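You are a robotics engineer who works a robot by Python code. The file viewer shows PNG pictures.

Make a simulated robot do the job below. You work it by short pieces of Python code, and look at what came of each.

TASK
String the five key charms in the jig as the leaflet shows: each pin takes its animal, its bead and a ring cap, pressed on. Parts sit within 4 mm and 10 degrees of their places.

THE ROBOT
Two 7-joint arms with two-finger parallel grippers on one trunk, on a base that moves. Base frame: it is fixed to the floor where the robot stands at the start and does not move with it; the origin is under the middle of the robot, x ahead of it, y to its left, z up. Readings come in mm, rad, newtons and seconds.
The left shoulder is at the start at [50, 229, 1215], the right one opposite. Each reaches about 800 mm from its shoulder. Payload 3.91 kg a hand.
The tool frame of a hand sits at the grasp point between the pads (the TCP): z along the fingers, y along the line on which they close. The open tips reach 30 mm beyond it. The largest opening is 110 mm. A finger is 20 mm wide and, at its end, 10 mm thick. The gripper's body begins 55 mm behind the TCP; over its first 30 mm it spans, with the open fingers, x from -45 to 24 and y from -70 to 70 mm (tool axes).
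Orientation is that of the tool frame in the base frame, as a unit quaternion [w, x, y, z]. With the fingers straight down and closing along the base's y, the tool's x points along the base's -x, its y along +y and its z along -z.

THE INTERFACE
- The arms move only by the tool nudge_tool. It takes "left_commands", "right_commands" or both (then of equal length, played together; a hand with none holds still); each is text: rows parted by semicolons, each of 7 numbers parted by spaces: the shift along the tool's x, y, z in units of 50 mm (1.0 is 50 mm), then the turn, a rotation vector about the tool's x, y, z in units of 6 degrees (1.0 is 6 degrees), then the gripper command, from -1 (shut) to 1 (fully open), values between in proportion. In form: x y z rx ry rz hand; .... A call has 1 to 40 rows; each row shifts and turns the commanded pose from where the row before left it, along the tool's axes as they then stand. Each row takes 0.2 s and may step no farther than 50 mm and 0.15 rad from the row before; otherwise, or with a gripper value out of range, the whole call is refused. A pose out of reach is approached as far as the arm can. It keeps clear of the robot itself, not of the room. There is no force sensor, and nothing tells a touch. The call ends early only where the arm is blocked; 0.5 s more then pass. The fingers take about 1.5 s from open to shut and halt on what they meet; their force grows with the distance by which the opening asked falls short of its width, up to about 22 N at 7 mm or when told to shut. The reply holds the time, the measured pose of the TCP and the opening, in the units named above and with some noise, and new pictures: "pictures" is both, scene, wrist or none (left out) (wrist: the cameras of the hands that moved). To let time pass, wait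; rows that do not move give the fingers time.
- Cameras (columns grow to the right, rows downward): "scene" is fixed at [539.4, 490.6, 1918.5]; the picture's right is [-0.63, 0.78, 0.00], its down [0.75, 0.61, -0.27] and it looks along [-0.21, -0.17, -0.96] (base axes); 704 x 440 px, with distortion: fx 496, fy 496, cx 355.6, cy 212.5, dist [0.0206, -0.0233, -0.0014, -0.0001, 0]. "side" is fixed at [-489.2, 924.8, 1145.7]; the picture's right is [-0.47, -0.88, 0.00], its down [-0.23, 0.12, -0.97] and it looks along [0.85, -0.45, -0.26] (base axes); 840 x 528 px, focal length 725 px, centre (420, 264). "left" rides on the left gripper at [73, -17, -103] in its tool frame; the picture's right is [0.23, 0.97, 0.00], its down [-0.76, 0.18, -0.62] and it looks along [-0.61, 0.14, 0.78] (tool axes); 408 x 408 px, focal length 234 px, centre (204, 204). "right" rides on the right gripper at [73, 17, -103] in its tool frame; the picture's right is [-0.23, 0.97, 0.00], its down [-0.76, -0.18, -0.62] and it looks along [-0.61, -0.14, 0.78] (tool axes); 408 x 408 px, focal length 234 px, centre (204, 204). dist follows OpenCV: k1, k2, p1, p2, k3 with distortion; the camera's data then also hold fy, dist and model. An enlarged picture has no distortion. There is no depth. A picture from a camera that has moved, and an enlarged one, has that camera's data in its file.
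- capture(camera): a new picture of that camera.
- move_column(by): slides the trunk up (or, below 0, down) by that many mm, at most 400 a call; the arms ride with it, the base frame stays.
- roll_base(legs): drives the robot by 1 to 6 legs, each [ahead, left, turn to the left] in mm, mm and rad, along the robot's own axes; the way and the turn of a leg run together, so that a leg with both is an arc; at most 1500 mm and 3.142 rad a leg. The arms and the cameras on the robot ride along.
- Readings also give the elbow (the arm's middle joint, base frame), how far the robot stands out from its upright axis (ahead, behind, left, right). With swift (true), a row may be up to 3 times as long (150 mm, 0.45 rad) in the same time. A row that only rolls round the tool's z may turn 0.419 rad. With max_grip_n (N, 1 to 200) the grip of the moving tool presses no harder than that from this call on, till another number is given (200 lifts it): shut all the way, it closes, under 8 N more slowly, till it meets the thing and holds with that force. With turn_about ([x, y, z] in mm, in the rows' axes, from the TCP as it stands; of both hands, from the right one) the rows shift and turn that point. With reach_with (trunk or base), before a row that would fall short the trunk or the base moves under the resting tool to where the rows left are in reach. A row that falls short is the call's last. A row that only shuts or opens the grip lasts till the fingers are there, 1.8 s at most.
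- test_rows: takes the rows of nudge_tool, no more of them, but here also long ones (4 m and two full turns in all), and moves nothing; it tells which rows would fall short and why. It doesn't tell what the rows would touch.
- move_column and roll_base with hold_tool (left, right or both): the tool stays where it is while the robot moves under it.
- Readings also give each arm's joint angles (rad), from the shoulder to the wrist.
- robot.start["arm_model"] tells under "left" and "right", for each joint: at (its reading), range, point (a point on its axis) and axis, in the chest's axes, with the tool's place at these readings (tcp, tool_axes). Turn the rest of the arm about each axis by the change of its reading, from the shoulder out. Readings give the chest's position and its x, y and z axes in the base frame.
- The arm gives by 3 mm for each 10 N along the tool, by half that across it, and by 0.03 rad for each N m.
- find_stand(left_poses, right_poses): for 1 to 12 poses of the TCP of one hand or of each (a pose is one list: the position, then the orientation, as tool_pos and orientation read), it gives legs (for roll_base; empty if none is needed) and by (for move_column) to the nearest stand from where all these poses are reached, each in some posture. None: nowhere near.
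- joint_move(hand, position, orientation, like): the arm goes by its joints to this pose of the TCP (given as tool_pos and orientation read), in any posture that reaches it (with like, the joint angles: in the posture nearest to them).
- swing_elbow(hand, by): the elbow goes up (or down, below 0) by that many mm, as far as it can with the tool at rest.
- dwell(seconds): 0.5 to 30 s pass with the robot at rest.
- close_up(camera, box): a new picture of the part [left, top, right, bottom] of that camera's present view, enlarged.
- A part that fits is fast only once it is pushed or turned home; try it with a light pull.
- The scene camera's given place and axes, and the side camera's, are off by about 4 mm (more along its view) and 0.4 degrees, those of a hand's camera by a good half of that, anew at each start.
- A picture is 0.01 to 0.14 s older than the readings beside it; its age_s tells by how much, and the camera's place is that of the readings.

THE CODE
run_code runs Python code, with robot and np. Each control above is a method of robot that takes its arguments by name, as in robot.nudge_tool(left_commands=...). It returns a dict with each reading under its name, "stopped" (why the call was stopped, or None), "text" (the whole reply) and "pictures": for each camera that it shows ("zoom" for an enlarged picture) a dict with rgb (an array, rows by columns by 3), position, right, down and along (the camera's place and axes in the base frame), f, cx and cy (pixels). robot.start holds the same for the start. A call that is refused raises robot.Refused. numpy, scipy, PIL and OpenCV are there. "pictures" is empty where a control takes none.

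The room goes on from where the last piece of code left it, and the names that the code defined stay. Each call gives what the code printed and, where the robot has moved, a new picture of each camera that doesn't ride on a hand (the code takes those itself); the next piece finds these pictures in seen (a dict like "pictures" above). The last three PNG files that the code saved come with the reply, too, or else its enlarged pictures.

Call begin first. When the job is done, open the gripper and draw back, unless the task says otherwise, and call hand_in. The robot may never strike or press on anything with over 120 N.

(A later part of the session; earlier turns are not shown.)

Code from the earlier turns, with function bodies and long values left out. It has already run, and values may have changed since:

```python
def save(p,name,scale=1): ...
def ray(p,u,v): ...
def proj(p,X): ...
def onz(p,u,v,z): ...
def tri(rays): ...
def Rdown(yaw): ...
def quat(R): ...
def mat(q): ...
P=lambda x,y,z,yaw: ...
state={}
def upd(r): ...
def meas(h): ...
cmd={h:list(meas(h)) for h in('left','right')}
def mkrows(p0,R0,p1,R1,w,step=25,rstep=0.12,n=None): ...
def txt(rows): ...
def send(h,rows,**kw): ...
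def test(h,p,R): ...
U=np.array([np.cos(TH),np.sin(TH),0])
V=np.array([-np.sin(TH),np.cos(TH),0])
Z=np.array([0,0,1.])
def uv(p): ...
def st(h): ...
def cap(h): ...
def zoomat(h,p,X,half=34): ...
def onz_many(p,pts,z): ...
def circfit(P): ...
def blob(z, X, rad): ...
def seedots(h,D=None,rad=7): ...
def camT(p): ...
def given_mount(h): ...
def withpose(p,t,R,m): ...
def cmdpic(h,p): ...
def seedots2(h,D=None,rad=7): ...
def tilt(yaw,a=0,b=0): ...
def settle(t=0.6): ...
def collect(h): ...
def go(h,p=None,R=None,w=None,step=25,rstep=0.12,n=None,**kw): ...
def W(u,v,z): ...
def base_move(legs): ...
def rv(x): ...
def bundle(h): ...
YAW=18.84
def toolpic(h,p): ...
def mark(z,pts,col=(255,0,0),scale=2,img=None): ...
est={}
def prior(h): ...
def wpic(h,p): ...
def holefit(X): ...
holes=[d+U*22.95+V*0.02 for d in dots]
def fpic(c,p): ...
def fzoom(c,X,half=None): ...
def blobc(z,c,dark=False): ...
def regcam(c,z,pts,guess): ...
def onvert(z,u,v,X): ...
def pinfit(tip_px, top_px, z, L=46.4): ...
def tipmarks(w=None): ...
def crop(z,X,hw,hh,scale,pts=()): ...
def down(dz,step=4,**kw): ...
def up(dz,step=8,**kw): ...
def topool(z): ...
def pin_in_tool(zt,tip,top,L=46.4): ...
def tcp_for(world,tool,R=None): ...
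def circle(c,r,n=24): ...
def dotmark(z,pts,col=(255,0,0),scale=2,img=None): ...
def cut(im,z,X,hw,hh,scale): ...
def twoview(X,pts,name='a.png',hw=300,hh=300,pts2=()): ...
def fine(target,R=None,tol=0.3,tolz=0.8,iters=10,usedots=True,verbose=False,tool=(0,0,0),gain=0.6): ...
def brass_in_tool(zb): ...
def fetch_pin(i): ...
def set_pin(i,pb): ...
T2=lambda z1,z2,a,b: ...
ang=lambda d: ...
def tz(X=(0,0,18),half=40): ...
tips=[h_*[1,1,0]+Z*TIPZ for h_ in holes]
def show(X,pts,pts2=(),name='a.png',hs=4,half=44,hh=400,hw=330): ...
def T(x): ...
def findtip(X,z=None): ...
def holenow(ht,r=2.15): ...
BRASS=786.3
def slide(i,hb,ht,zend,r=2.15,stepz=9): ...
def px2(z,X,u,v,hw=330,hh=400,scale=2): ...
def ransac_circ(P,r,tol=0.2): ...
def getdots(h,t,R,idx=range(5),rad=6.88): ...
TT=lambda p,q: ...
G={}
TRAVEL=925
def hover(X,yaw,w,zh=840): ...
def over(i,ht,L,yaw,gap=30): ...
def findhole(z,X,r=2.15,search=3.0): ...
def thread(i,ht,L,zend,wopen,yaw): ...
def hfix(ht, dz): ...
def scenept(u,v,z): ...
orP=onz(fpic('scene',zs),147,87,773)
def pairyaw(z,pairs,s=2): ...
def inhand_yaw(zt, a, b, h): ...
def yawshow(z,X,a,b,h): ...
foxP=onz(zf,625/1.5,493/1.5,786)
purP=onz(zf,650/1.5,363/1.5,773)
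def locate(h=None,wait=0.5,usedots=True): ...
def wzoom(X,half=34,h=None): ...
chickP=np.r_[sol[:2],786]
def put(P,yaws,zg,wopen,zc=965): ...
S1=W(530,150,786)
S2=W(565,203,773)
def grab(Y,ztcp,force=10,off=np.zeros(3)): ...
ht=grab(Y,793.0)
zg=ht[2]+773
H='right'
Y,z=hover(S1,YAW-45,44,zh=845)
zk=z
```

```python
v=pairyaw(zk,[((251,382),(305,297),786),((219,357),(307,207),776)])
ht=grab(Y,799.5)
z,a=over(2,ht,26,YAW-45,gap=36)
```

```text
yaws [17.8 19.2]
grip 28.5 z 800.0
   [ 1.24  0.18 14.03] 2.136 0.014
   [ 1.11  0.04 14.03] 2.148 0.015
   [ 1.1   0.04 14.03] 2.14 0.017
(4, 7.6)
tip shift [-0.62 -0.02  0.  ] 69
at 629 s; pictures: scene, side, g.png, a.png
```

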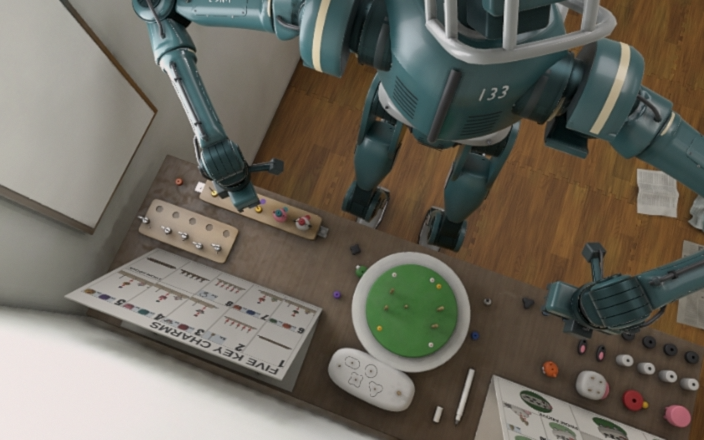

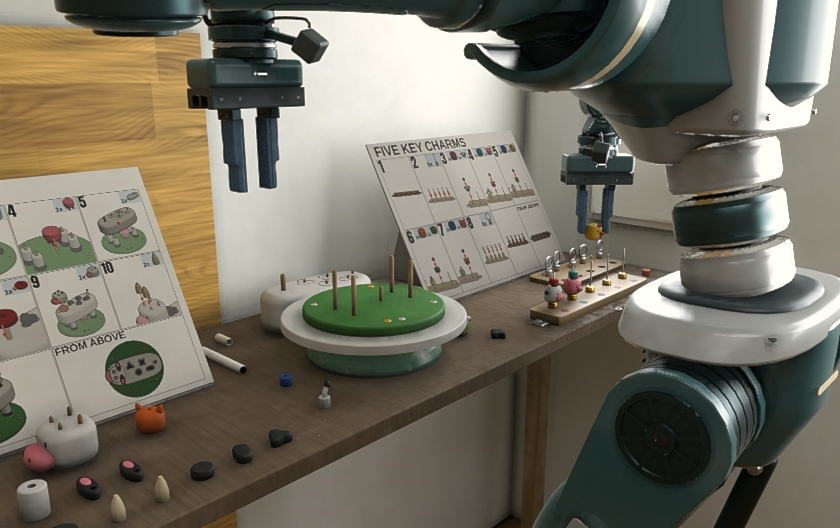

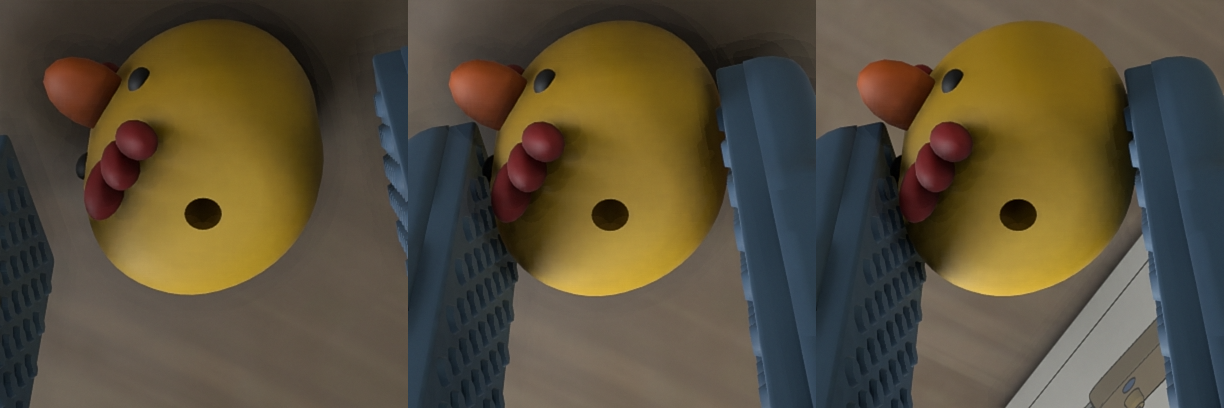

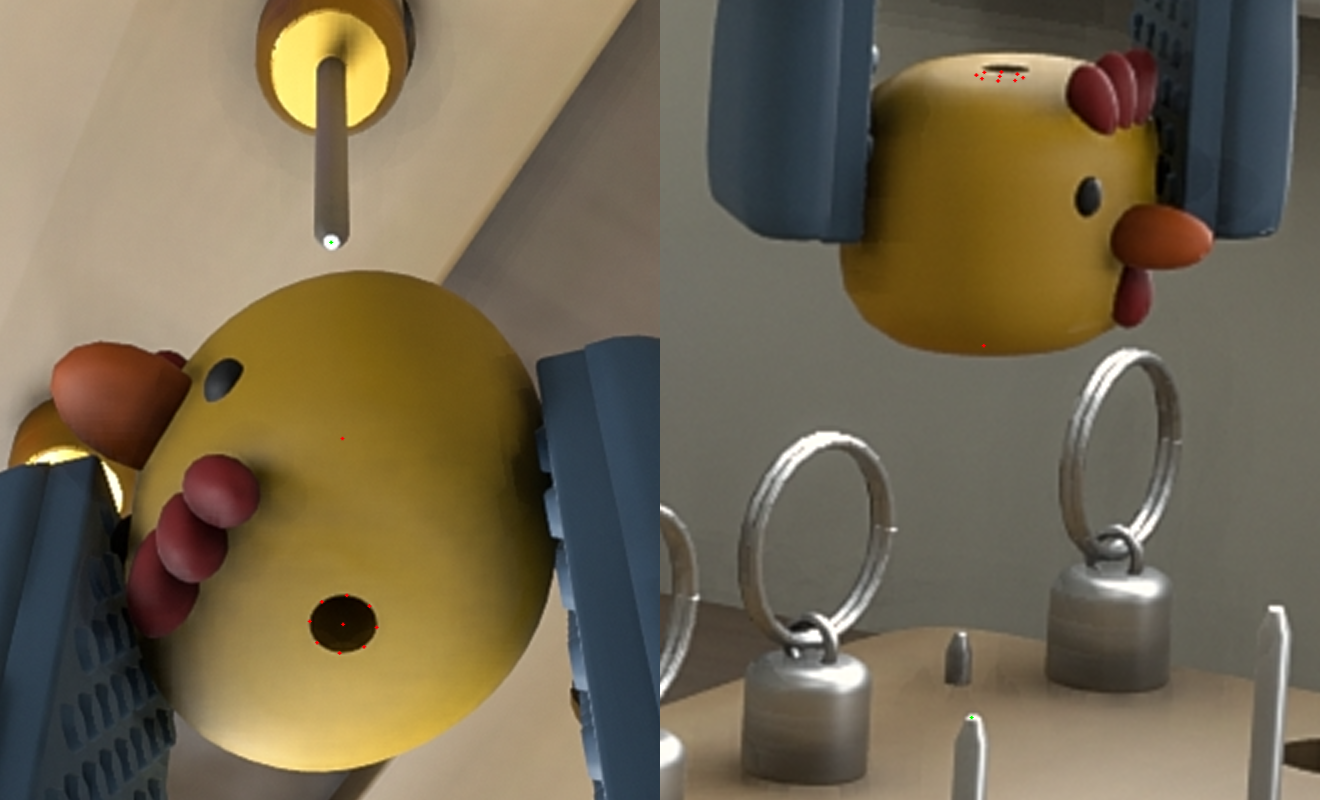

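```python
ht=hfix(holenow(ht)[0],-0.8)
print(thread(2,ht,26,BRASS+0.6,41,YAW-45+0.8))
z,a=show(holes[2]+Z*30,[tips[2]],hs=3)
```

```text
fine [[-0.86, 1.03, 0.54], [-0.86, 1.17, 0.46], [-0.25, -0.1, -0.77]]
dots 4
   [ 0.26  0.38 -1.11] [-0.  0.  0.] (np.float64(2.12), np.float64(0.017))
   [-0.29  0.27 -5.48] [-0.  0.  0.] (np.float64(2.12), np.float64(0.017))
   [ -0.04   0.56 817.96] [-0.  0.] (np.float64(2.12), np.float64(0.018))
   [ -0.7   -0.   808.39] [0.01 0.  ] (np.float64(2.12), np.float64(0.016))
   [ -0.76   0.64 799.8 ] [0.03 0.02] (np.float64(2.12), np.float64(0.041))
   [  0.53  -0.06 790.9 ] [ 0.03 -0.03] (np.float64(2.17), np.float64(0.025))
   [  0.2    0.02 788.17] [ 0.04 -0.01] (np.float64(2.15), np.float64(0.032))
   [  0.23   0.09 787.04] [ 0.06 -0.01] (np.float64(2.14), np.float64(0.039))
True
at 655 s; pictures: scene, side, a.png
```

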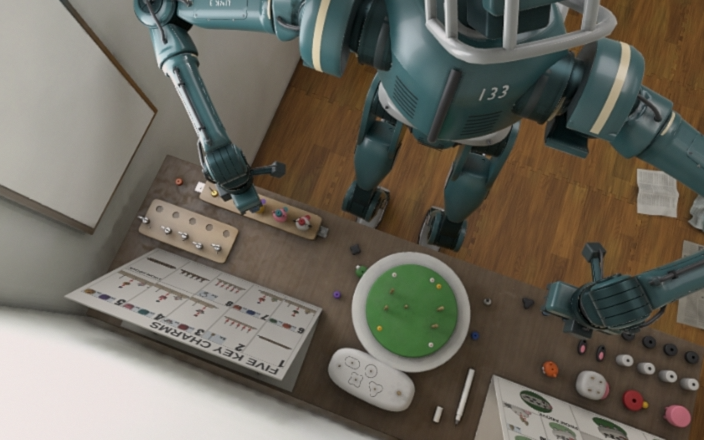

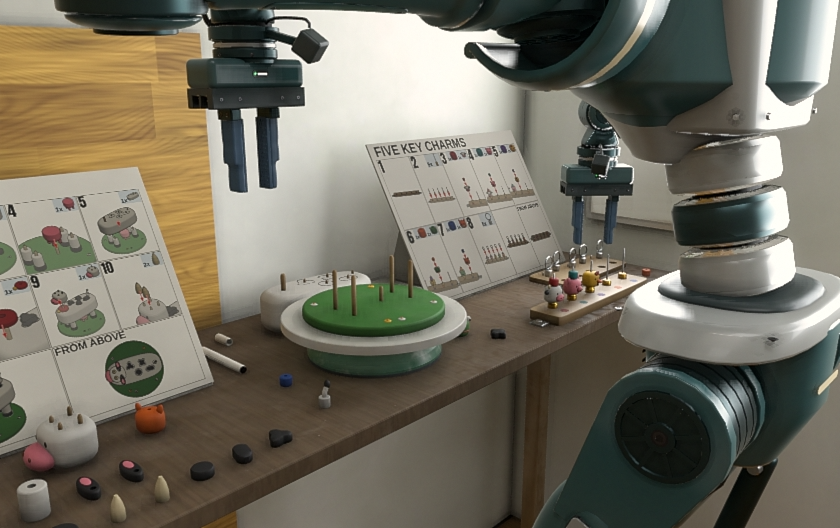

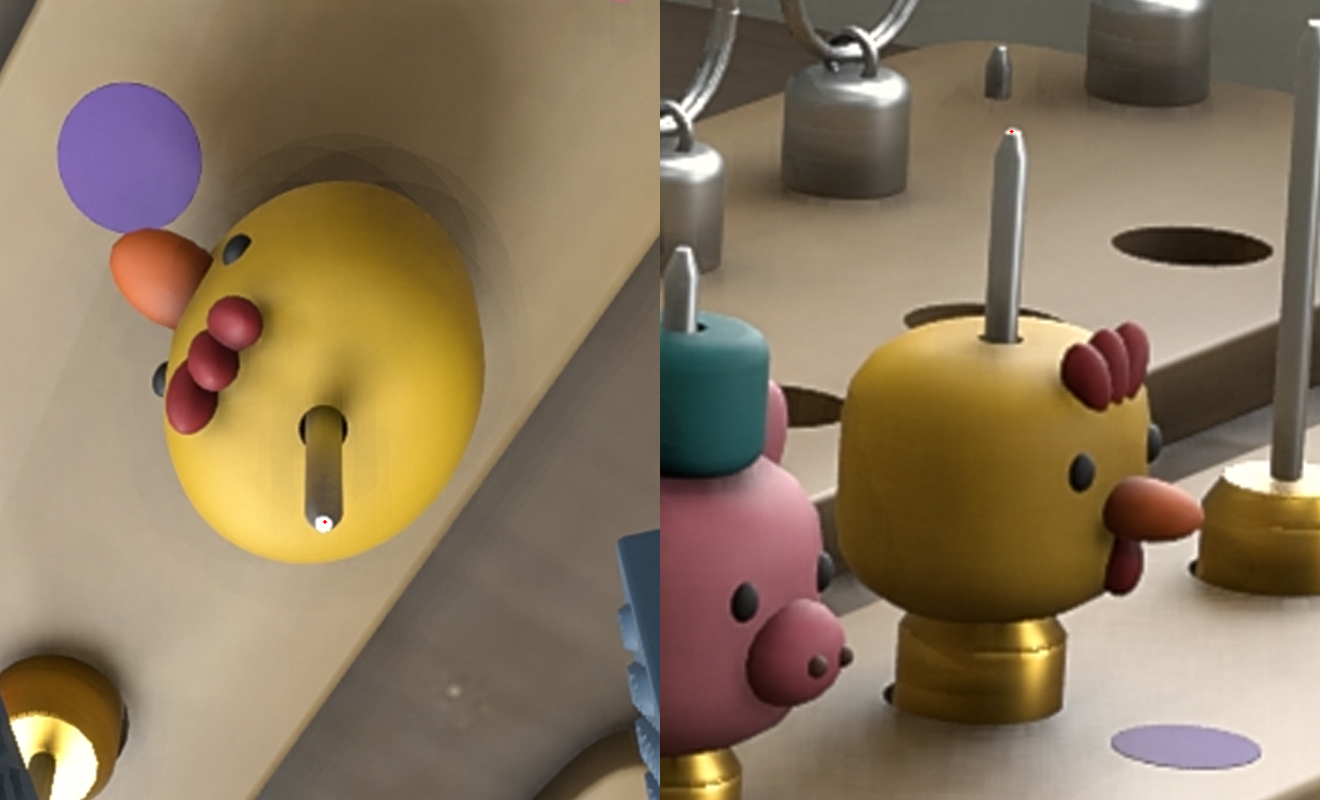

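```python
X=holes[2]+Z*30
print('chick yaw',yawshow(z,X,(191,398),(235,321),812),yawshow(z,X,(165,379),(237,249),802))
Y,z=hover(S2,-46,28)
ht=grab(Y,793.0)
z,a=over(2,ht,12.8,-26,gap=24)
```

```text
chick yaw 20.573418194672755 20.859615838251784
hole at [565.93 202.42 773.  ] d [ 0.93 -0.58  0.  ] 2.14 0.021 158
grip 15.0 z 793.1
   [-0.58 -0.09 20.12] 2.144 0.016
   [-0.59 -0.1  20.12] 2.154 0.014
   [-0.59 -0.1  20.12] 2.139 0.018
(4, 5.5)
tip shift [-0.13 -0.02  0.  ] 101
at 682 s; pictures: scene, side, g.png, a.png
```

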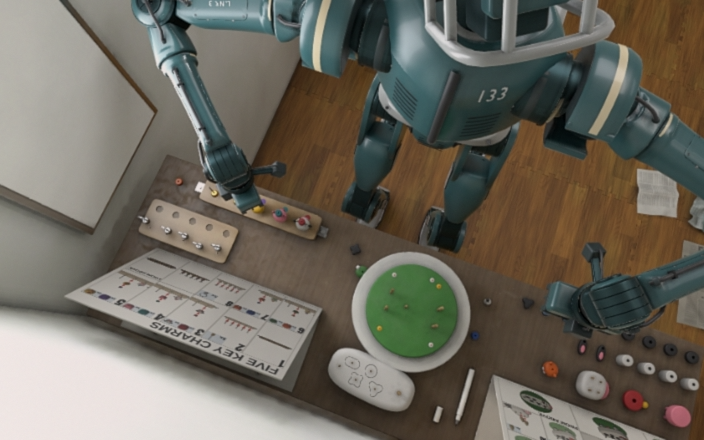

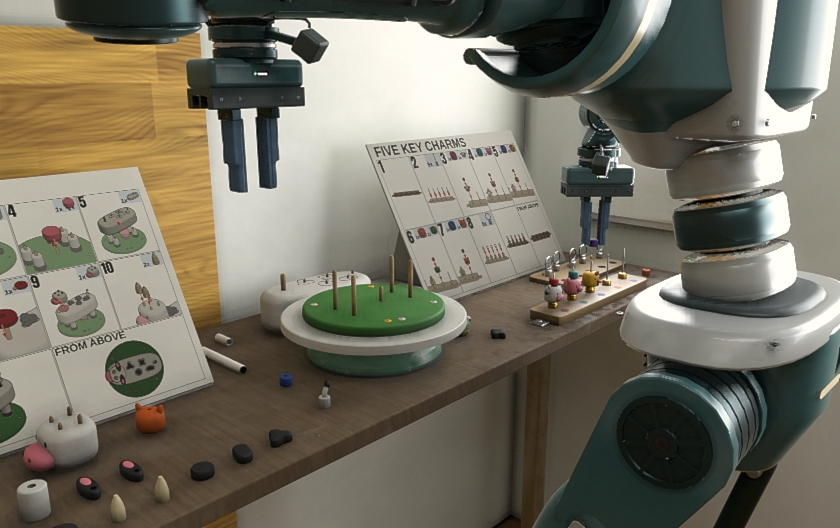

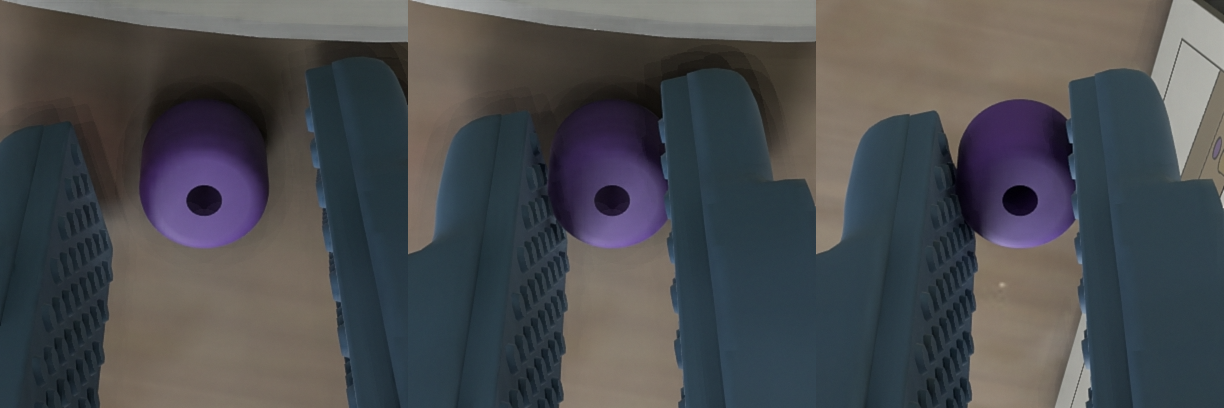

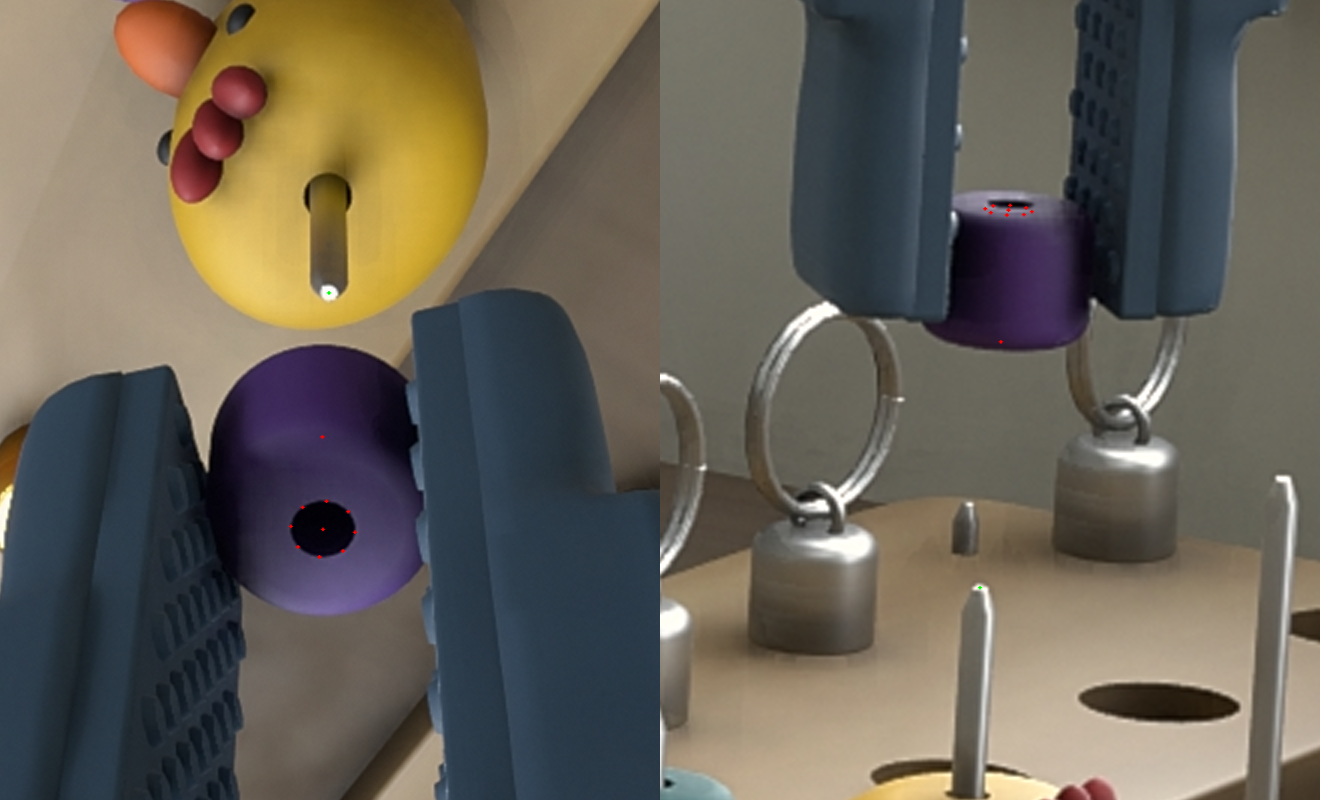

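```python
ht=hfix(holenow(ht)[0],-0.6)
print(thread(2,ht,12.8,814.8,25,-26))
z,a=show(holes[2]+Z*35,[tips[2]],hs=3)
go(H,cmd[H][0]*[1,1,0]+Z*TRAVEL); go(H,W(480,150,TRAVEL),35)
go(H,(G['frog']+[0,-12,0])*[1,1,0]+Z*TRAVEL,90,w=40); locate(usedots=False); go(H,(G['frog']+[0,-12,0])*[1,1,0]+Z*865,90,step=10); locate(usedots=False); st(H)
z=wzoom(G['frog'],44); Y,rad,s,_=findhole(z,G['frog'],search=5); print(Y,rad,s)
save(dotmark(z,[Y]+circle([394.1,524,818],129,240)),'b.png'); zfr=z
```

```text
fine [[0.58, 0.37, -0.71], [0.45, 0.41, -0.81], [-0.47, 0.01, 0.23]]
dots 4
   [ 0.33  0.16 -1.19] [0. 0. 0.] (np.float64(2.12), np.float64(0.016))
   [ 0.62  0.68 -6.02] [-0.   -0.01  0.  ] (np.float64(2.12), np.float64(0.017))
   [ -0.02   0.42 817.58] [ 0.01 -0.  ] (np.float64(2.14), np.float64(0.023))
   [  0.32  -0.54 814.56] [-0.02  0.  ] (np.float64(2.16), np.float64(0.037))
True
right pos [389.9 375.8 865.9] err [-1.45  2.26  0.5 ] rot err deg [0.09 0.16 0.03] w 40.2 elbow uv [ 420.26  -66.27 1063.8 ] q [0.998, 0.464, -1.461, 1.895, 1.04, -1.58, 0.148] chest [31.7, 315.5, 1216.0]
[392.79 385.78 786.  ] 2.112766119624879 0.02438176353305308
at 707 s; pictures: scene, side, a.png, b.png
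```

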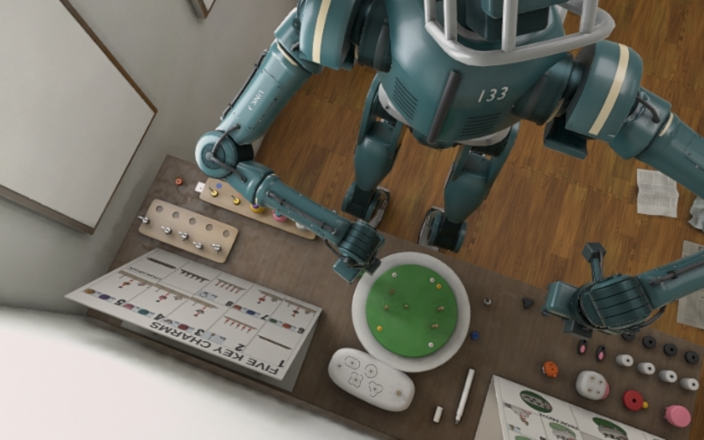

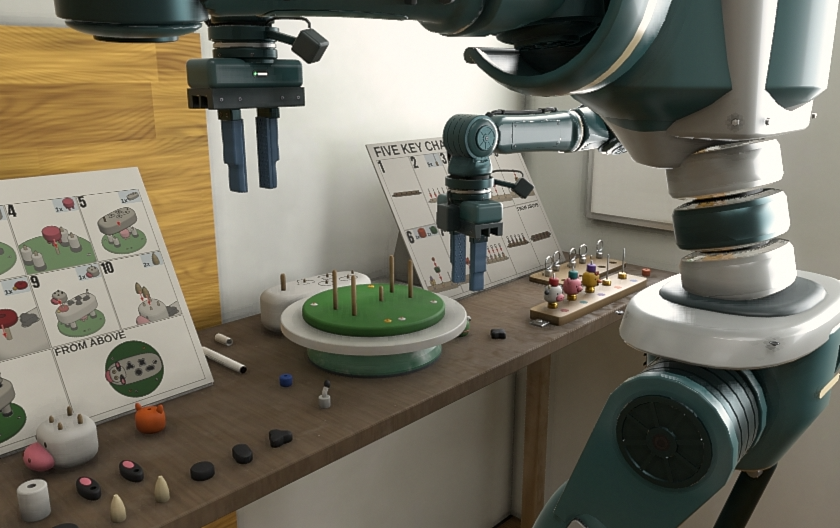

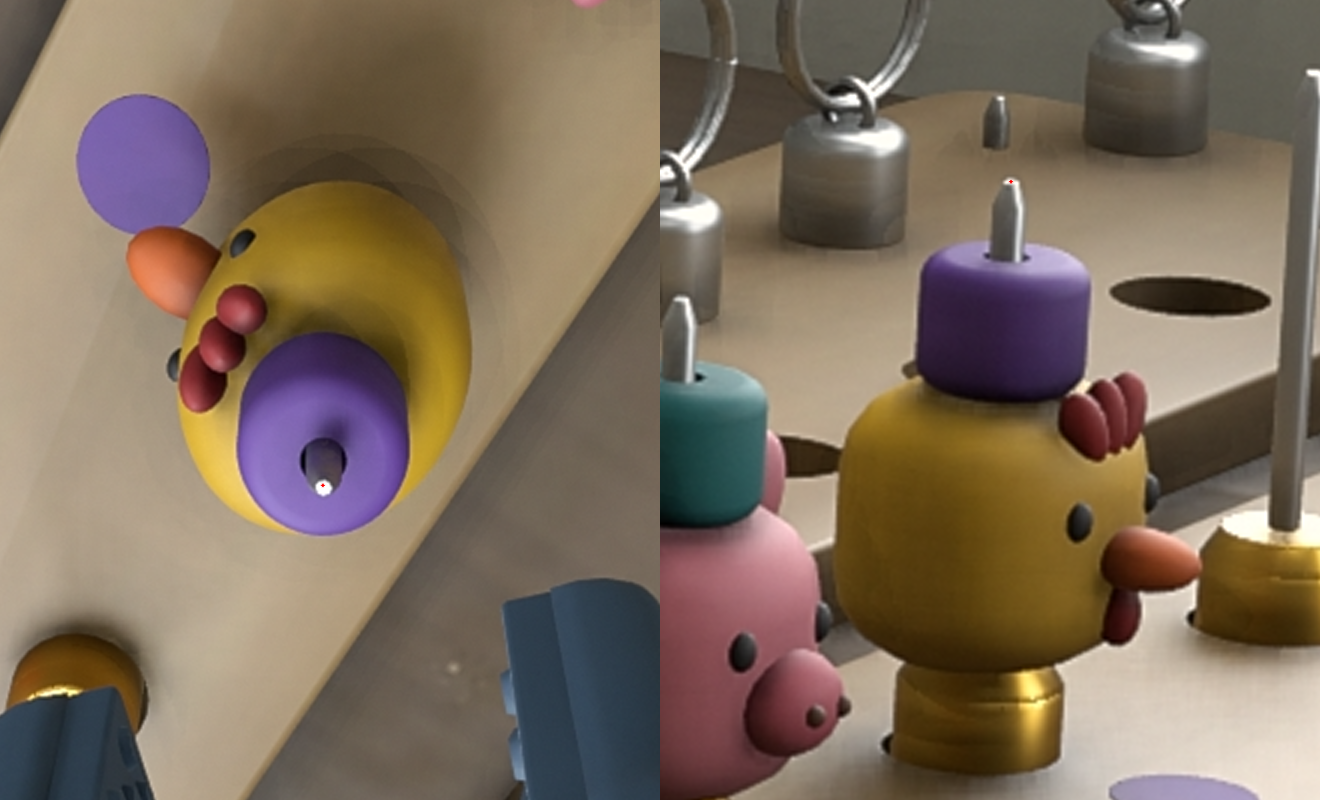

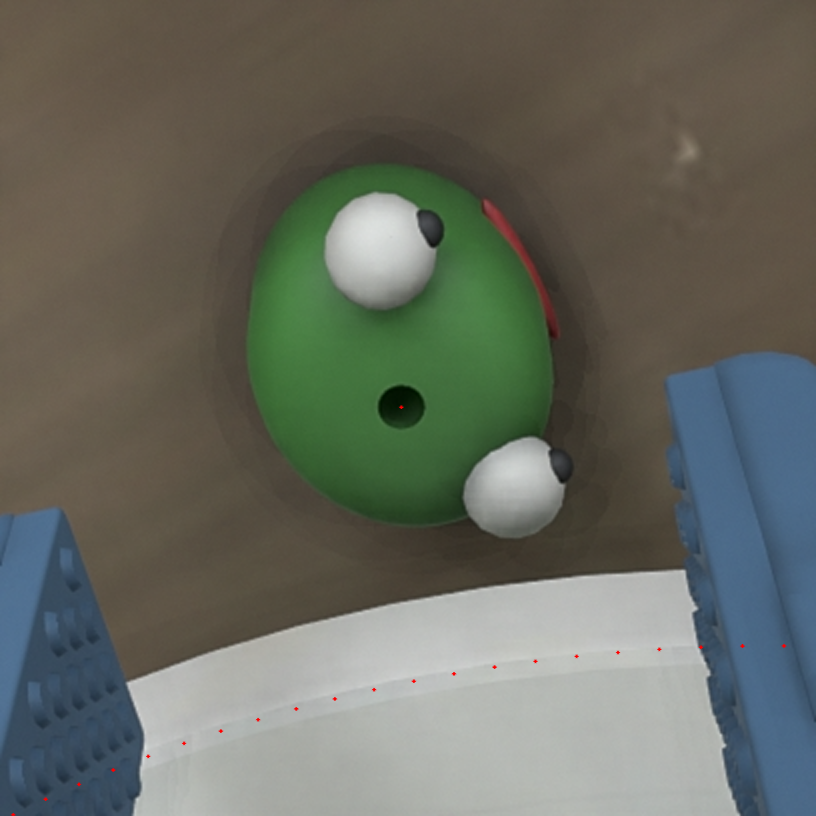

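```python
v=pairyaw(zfr,[((381,250),(514,488),784.7),((431,229),(561,465),785)])
off=np.array([0,-5.7,0]); P=(Y+off)*[1,1,0]
go(H,P+Z*852,90,w=39,step=4); locate(usedots=False)
Y=findhole(wzoom(Y,40),Y)[0]; P=(Y+off)*[1,1,0]; print('tcp-hole',est[H][0]-Y)
go(H,P+Z*830,step=3); locate(usedots=False); Y=findhole(wzoom(Y,40),Y)[0]; P=(Y+off)*[1,1,0]; print('tcp-hole',est[H][0]-Y)
go(H,P+Z*808,step=3); locate(usedots=False); Y=findhole(wzoom(Y,40),Y)[0]; P=(Y+off)*[1,1,0]; print('tcp-hole',est[H][0]-Y)
go(H,P+Z*800.5,step=2); locate(usedots=False); zg=est[H][0][2]
z1=tz(); go(H,w=0,max_grip_n=10); settle(1); z2=tz(); print(state['right_gripper_width'],zg)
up(4,step=2); go(H,cmd[H][0]+[6,-20,0],step=3); locate(usedots=False); z3=tz()
save(np.hstack([z1['rgb'],z2['rgb'],z3['rgb']]),'g.png')
```

```text
yaws [15.5 15.9]
tcp-hole [ 0.31 -5.99 66.12]
tcp-hole [ 0.64 -6.3  44.51]
tcp-hole [-0.26 -5.4  22.14]
27.2 800.5074031133832
at 720 s; pictures: scene, side, g.png
```

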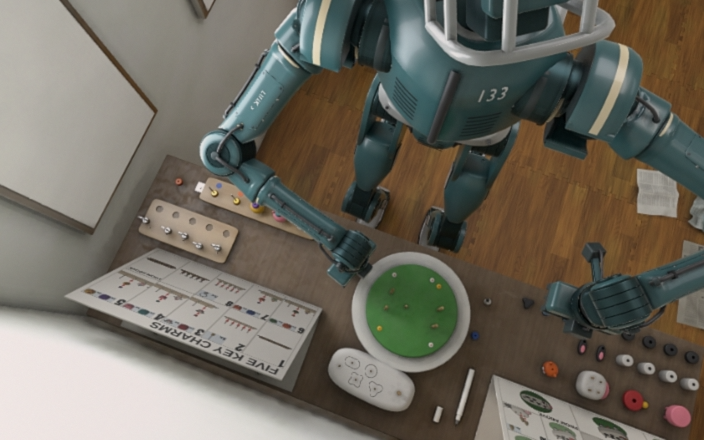

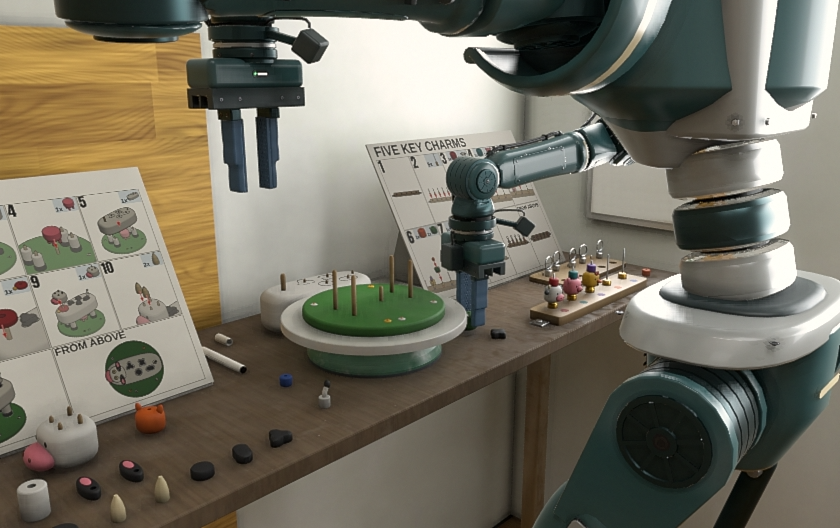

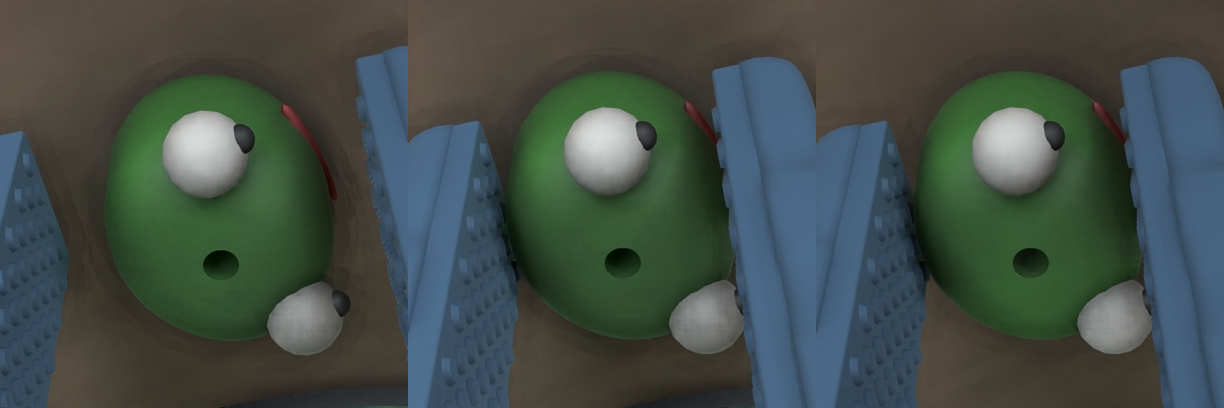

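```python
up(TRAVEL-cmd[H][0][2],step=10); locate(usedots=False)
ht=findhole(tz(),np.array([-5.5,0,zg-786]))[0]; print(ht)
zt=tz(); yw=inhand_yaw(zt,(199,150),(298,317),zg-784.7); print(yw)
go(H,W(450,60,TRAVEL),yw)
z,a=over(3,ht,26,yw,gap=44); st(H)
```

```text
[-6.07 -0.07 14.51]
94.03041637058766
(4, 1.1)
tip shift [-0.57 -0.59  0.  ] 46
right pos [450.8  39.9 917.9] err [-1.64  1.49  0.6 ] rot err deg [-0.02  0.04 -0.09] w 27.2 elbow uv [ 192.15 -251.97 1208.4 ] q [0.92, 1.573, -1.309, 2.14, 1.353, -1.244, -0.717] chest [31.8, 315.6, 1215.6]
at 730 s; pictures: scene, side, a.png
```

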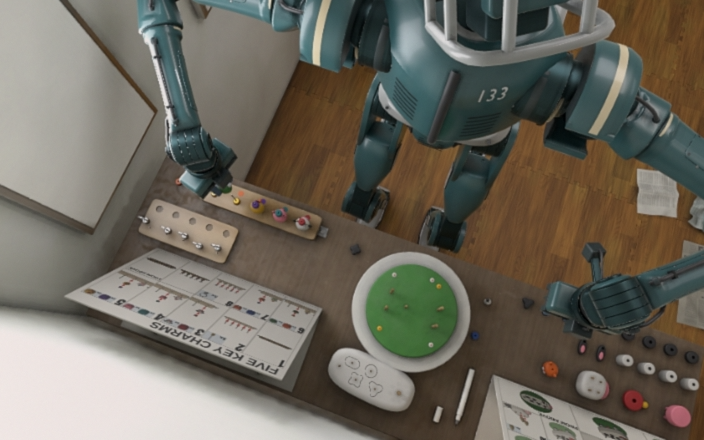

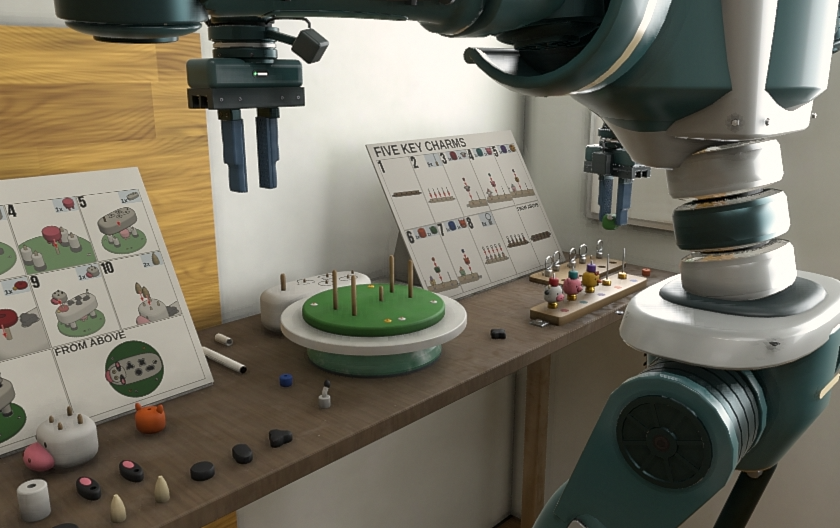

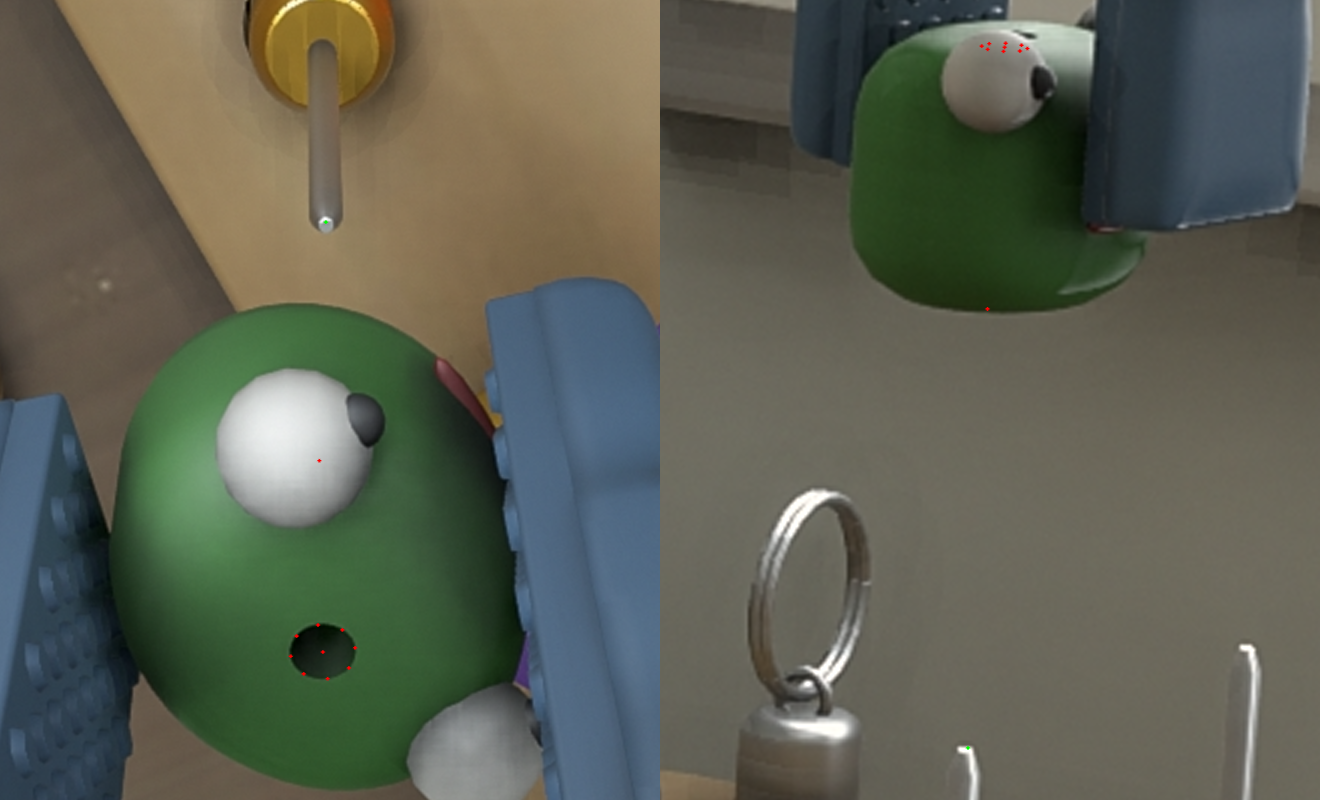

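```python
tips[3]=tips[3]+V*0.2+U*0.1
ht=hfix(holenow(ht)[0],-1.15)
print(thread(3,ht,26,BRASS+0.6,39,yw))
z,a=show(holes[3]+Z*30,[tips[3]],hs=3)
```

```text
fine [[0.56, -0.91, -0.14], [0.2, -0.02, -0.1]]
dots 2
   [-0.27  0.17 -1.54] [-0.01 -0.01  0.  ] (np.float64(2.15), np.float64(0.017))
   [-1.19 -0.   -6.16] [-0.01 -0.01  0.  ] (np.float64(2.15), np.float64(0.017))
   [ -0.37  -0.38 817.29] [-0.01 -0.01] (np.float64(2.15), np.float64(0.015))
   [ -0.81   0.49 808.46] [-0.01 -0.01] (np.float64(2.15), np.float64(0.024))
   [  0.83  -0.59 799.55] [-1.7   1.52] (np.float64(2.18), 1.0)
   [  0.46   0.11 789.98] [-2.28  2.49] (np.float64(2.14), 1.0)
   [ -0.08   1.02 787.48] [-2.14  1.97] (np.float64(2.17), 1.0)
True
at 754 s; pictures: scene, side, a.png
```

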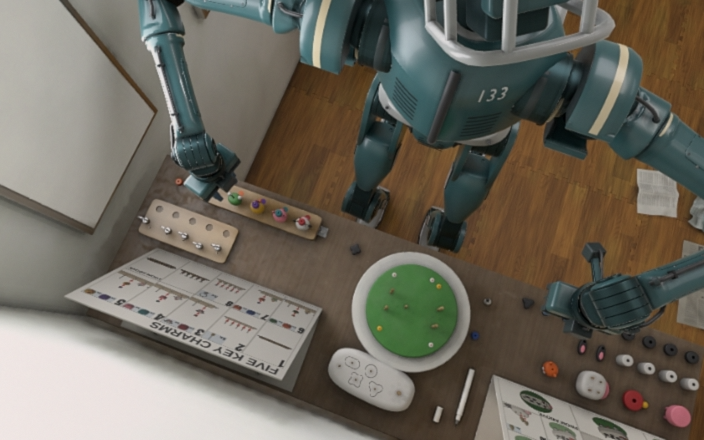

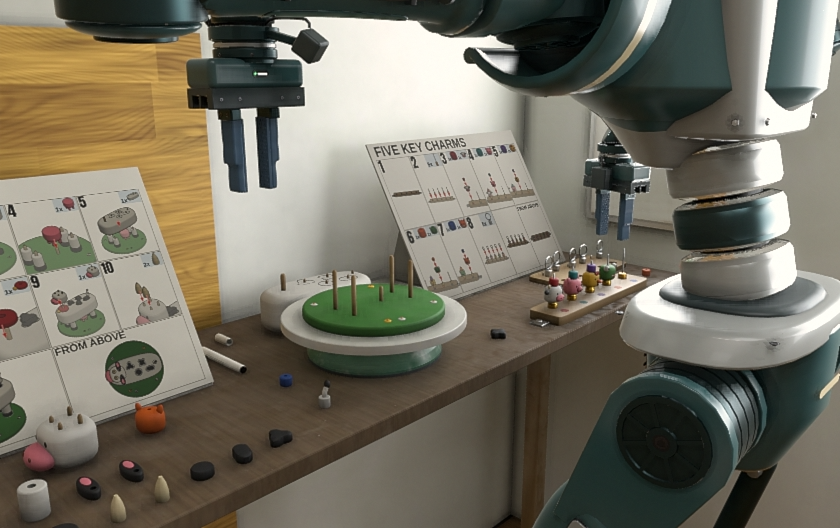

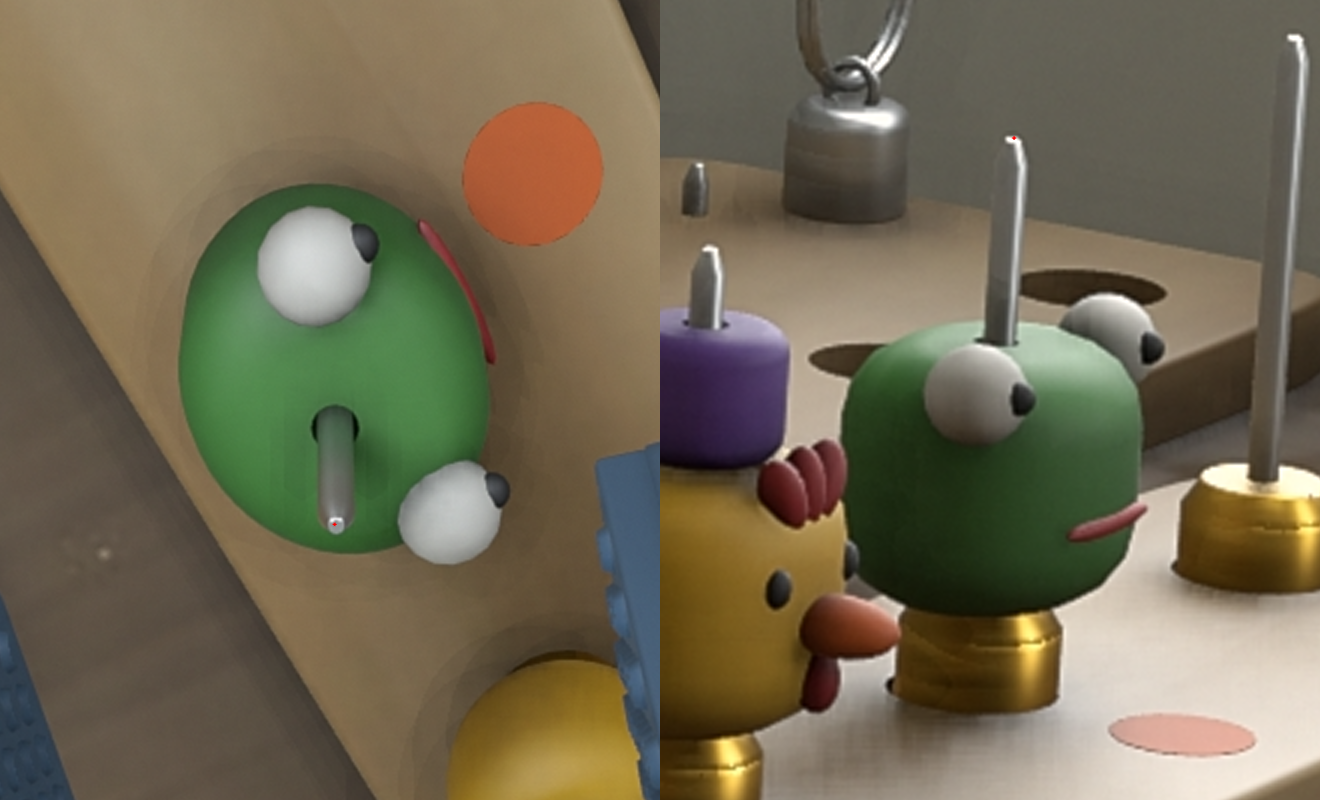

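```python
X=holes[3]+Z*30
print('frog yaw',yawshow(z,X,(314,265),(450,512),811),yawshow(z,X,(365,243),(497,490),811.3))
go(H,cmd[H][0]*[1,1,0]+Z*TRAVEL,YAW,w=28)
Y,z=hover(orP,YAW,28); st(H)
ht=grab(Y,793.0)
z,a=over(3,ht,12.8,-26,gap=24)
```

```text
frog yaw 19.34939795544865 19.430480581247437
hole at [ 442.99 -260.74  773.  ] d [-0.71 -2.59  0.  ] 2.14 0.021 124
right pos [ 503.  -100.4  839.5] err [-0.1   1.63 -0.63] rot err deg [0.15 0.27 0.09] w 28.5 elbow uv [ 195.09 -247.05 1199.4 ] q [0.705, 1.555, -1.307, 1.604, 1.538, -0.972, 0.045] chest [31.7, 315.6, 1215.6]
grip 15.3 z 792.8
   [-0.54  0.02 19.8 ] 2.148 0.016
   [-1.17  0.02 19.8 ] 2.145 0.018
   [-1.16 -0.02 19.8 ] 2.131 0.034
(3, 1.7)
tip shift [-0.07  0.33  0.  ] 72
at 780 s; pictures: scene, side, g.png, a.png
```

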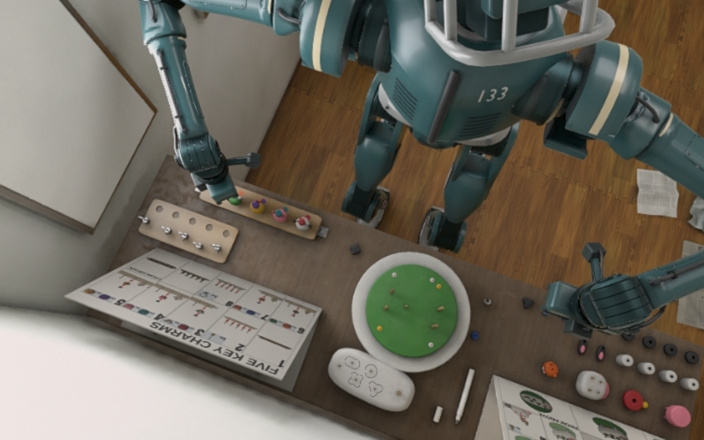

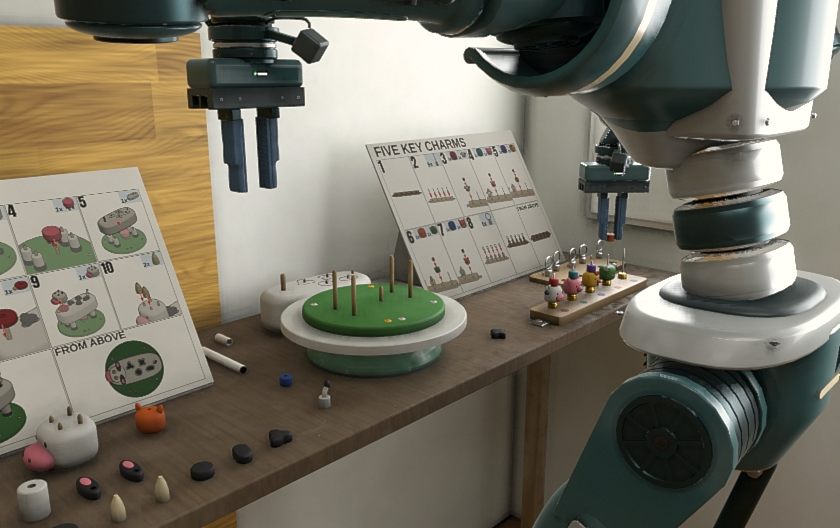

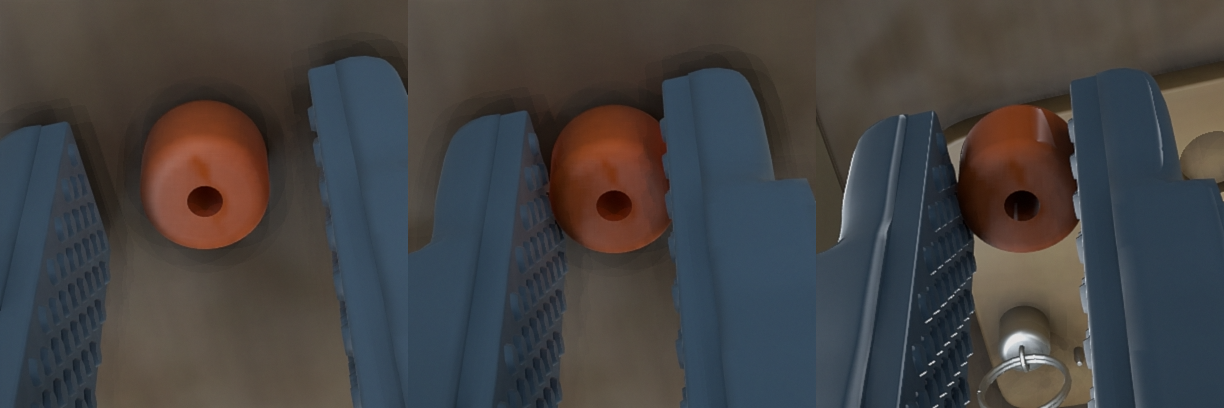

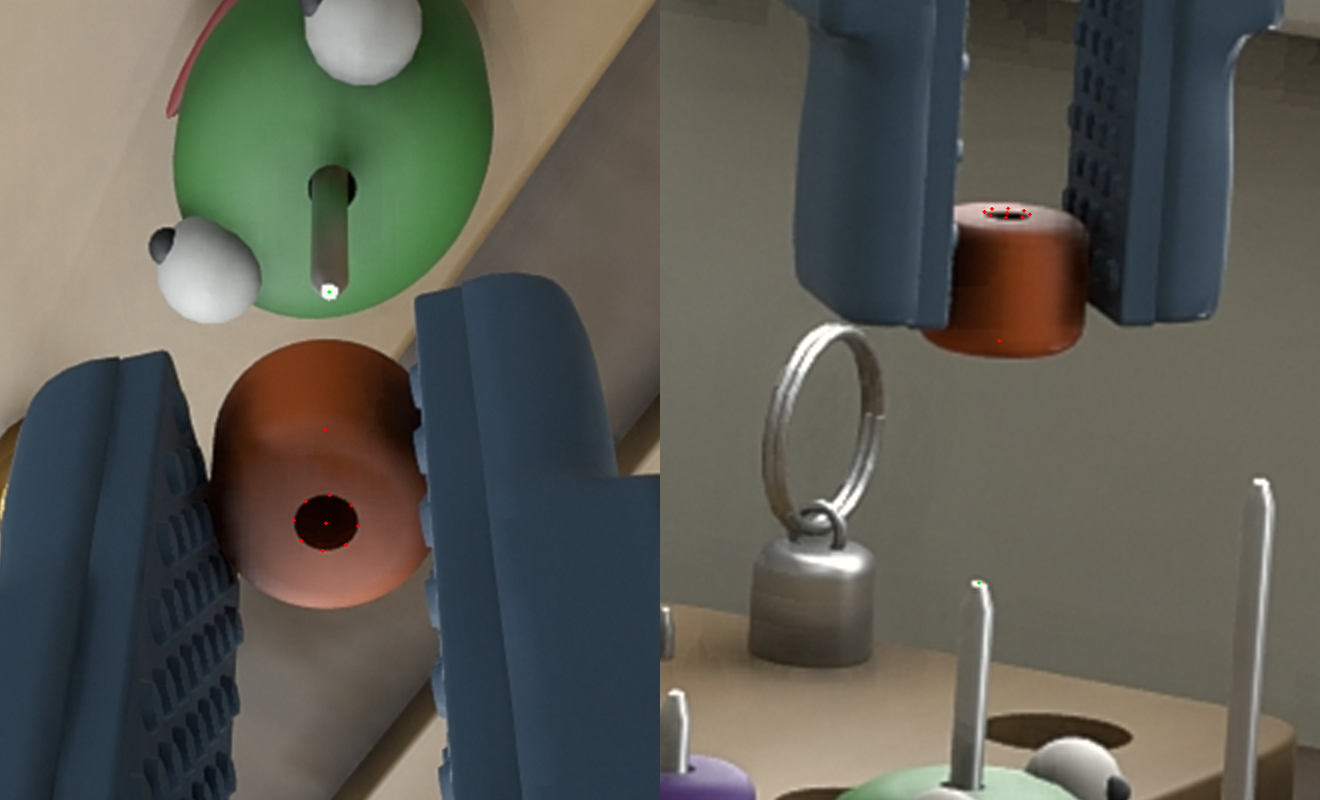

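```python
ht=hfix(holenow(ht)[0],0.2)
ok=thread(3,ht,12.8,815.3,25,-26); print(ok)
z,a=show(holes[3]+Z*35,[tips[3]],hs=3)
assert ok
go(H,W(470,-110,960),YAW,w=44); locate(usedots=False)
H='left'; locate()
fp=foxP+V*3.7+U*0.7
go(H,fp*[1,1,0]+Z*1000,-30,w=44); Y,z=hover(fp,-30,44,zh=850); st(H); zx=wzoom(Y,40); save(dotmark(zx,[Y]),'b.png')
```

```text
fine [[-0.52, 0.57, -1.66], [-0.44, 0.65, -0.72], [-0.06, -0.38, 0.3]]
dots 3
   [-0.28  1.1  -2.56] [-0.01  0.    0.  ] (np.float64(2.14), np.float64(0.016))
   [-0.01  0.94 -7.43] [-0.01 -0.    0.  ] (np.float64(2.14), np.float64(0.016))
   [ -0.71   0.08 817.59] [-0.02  0.03] (np.float64(2.15), np.float64(0.021))
   [ -0.59  -0.03 815.27] [-0.05  0.07] (np.float64(2.21), np.float64(0.022))
True
hole at [552.93 704.93 786.  ] d [-0.01  0.66  0.  ] 2.14 0.021 114
left pos [298.8 845.2 849.5] err [ 0.8  -1.27 -0.07] rot err deg [-0.11  0.22  0.02] w 44.0 elbow uv [ 297.16  803.71 1159.6 ] q [1.11, 1.223, -1.543, 1.613, 1.389, -1.178, -0.417] chest [32.1, 316.5, 1213.2]
at 806 s; pictures: scene, side, a.png, b.png
```

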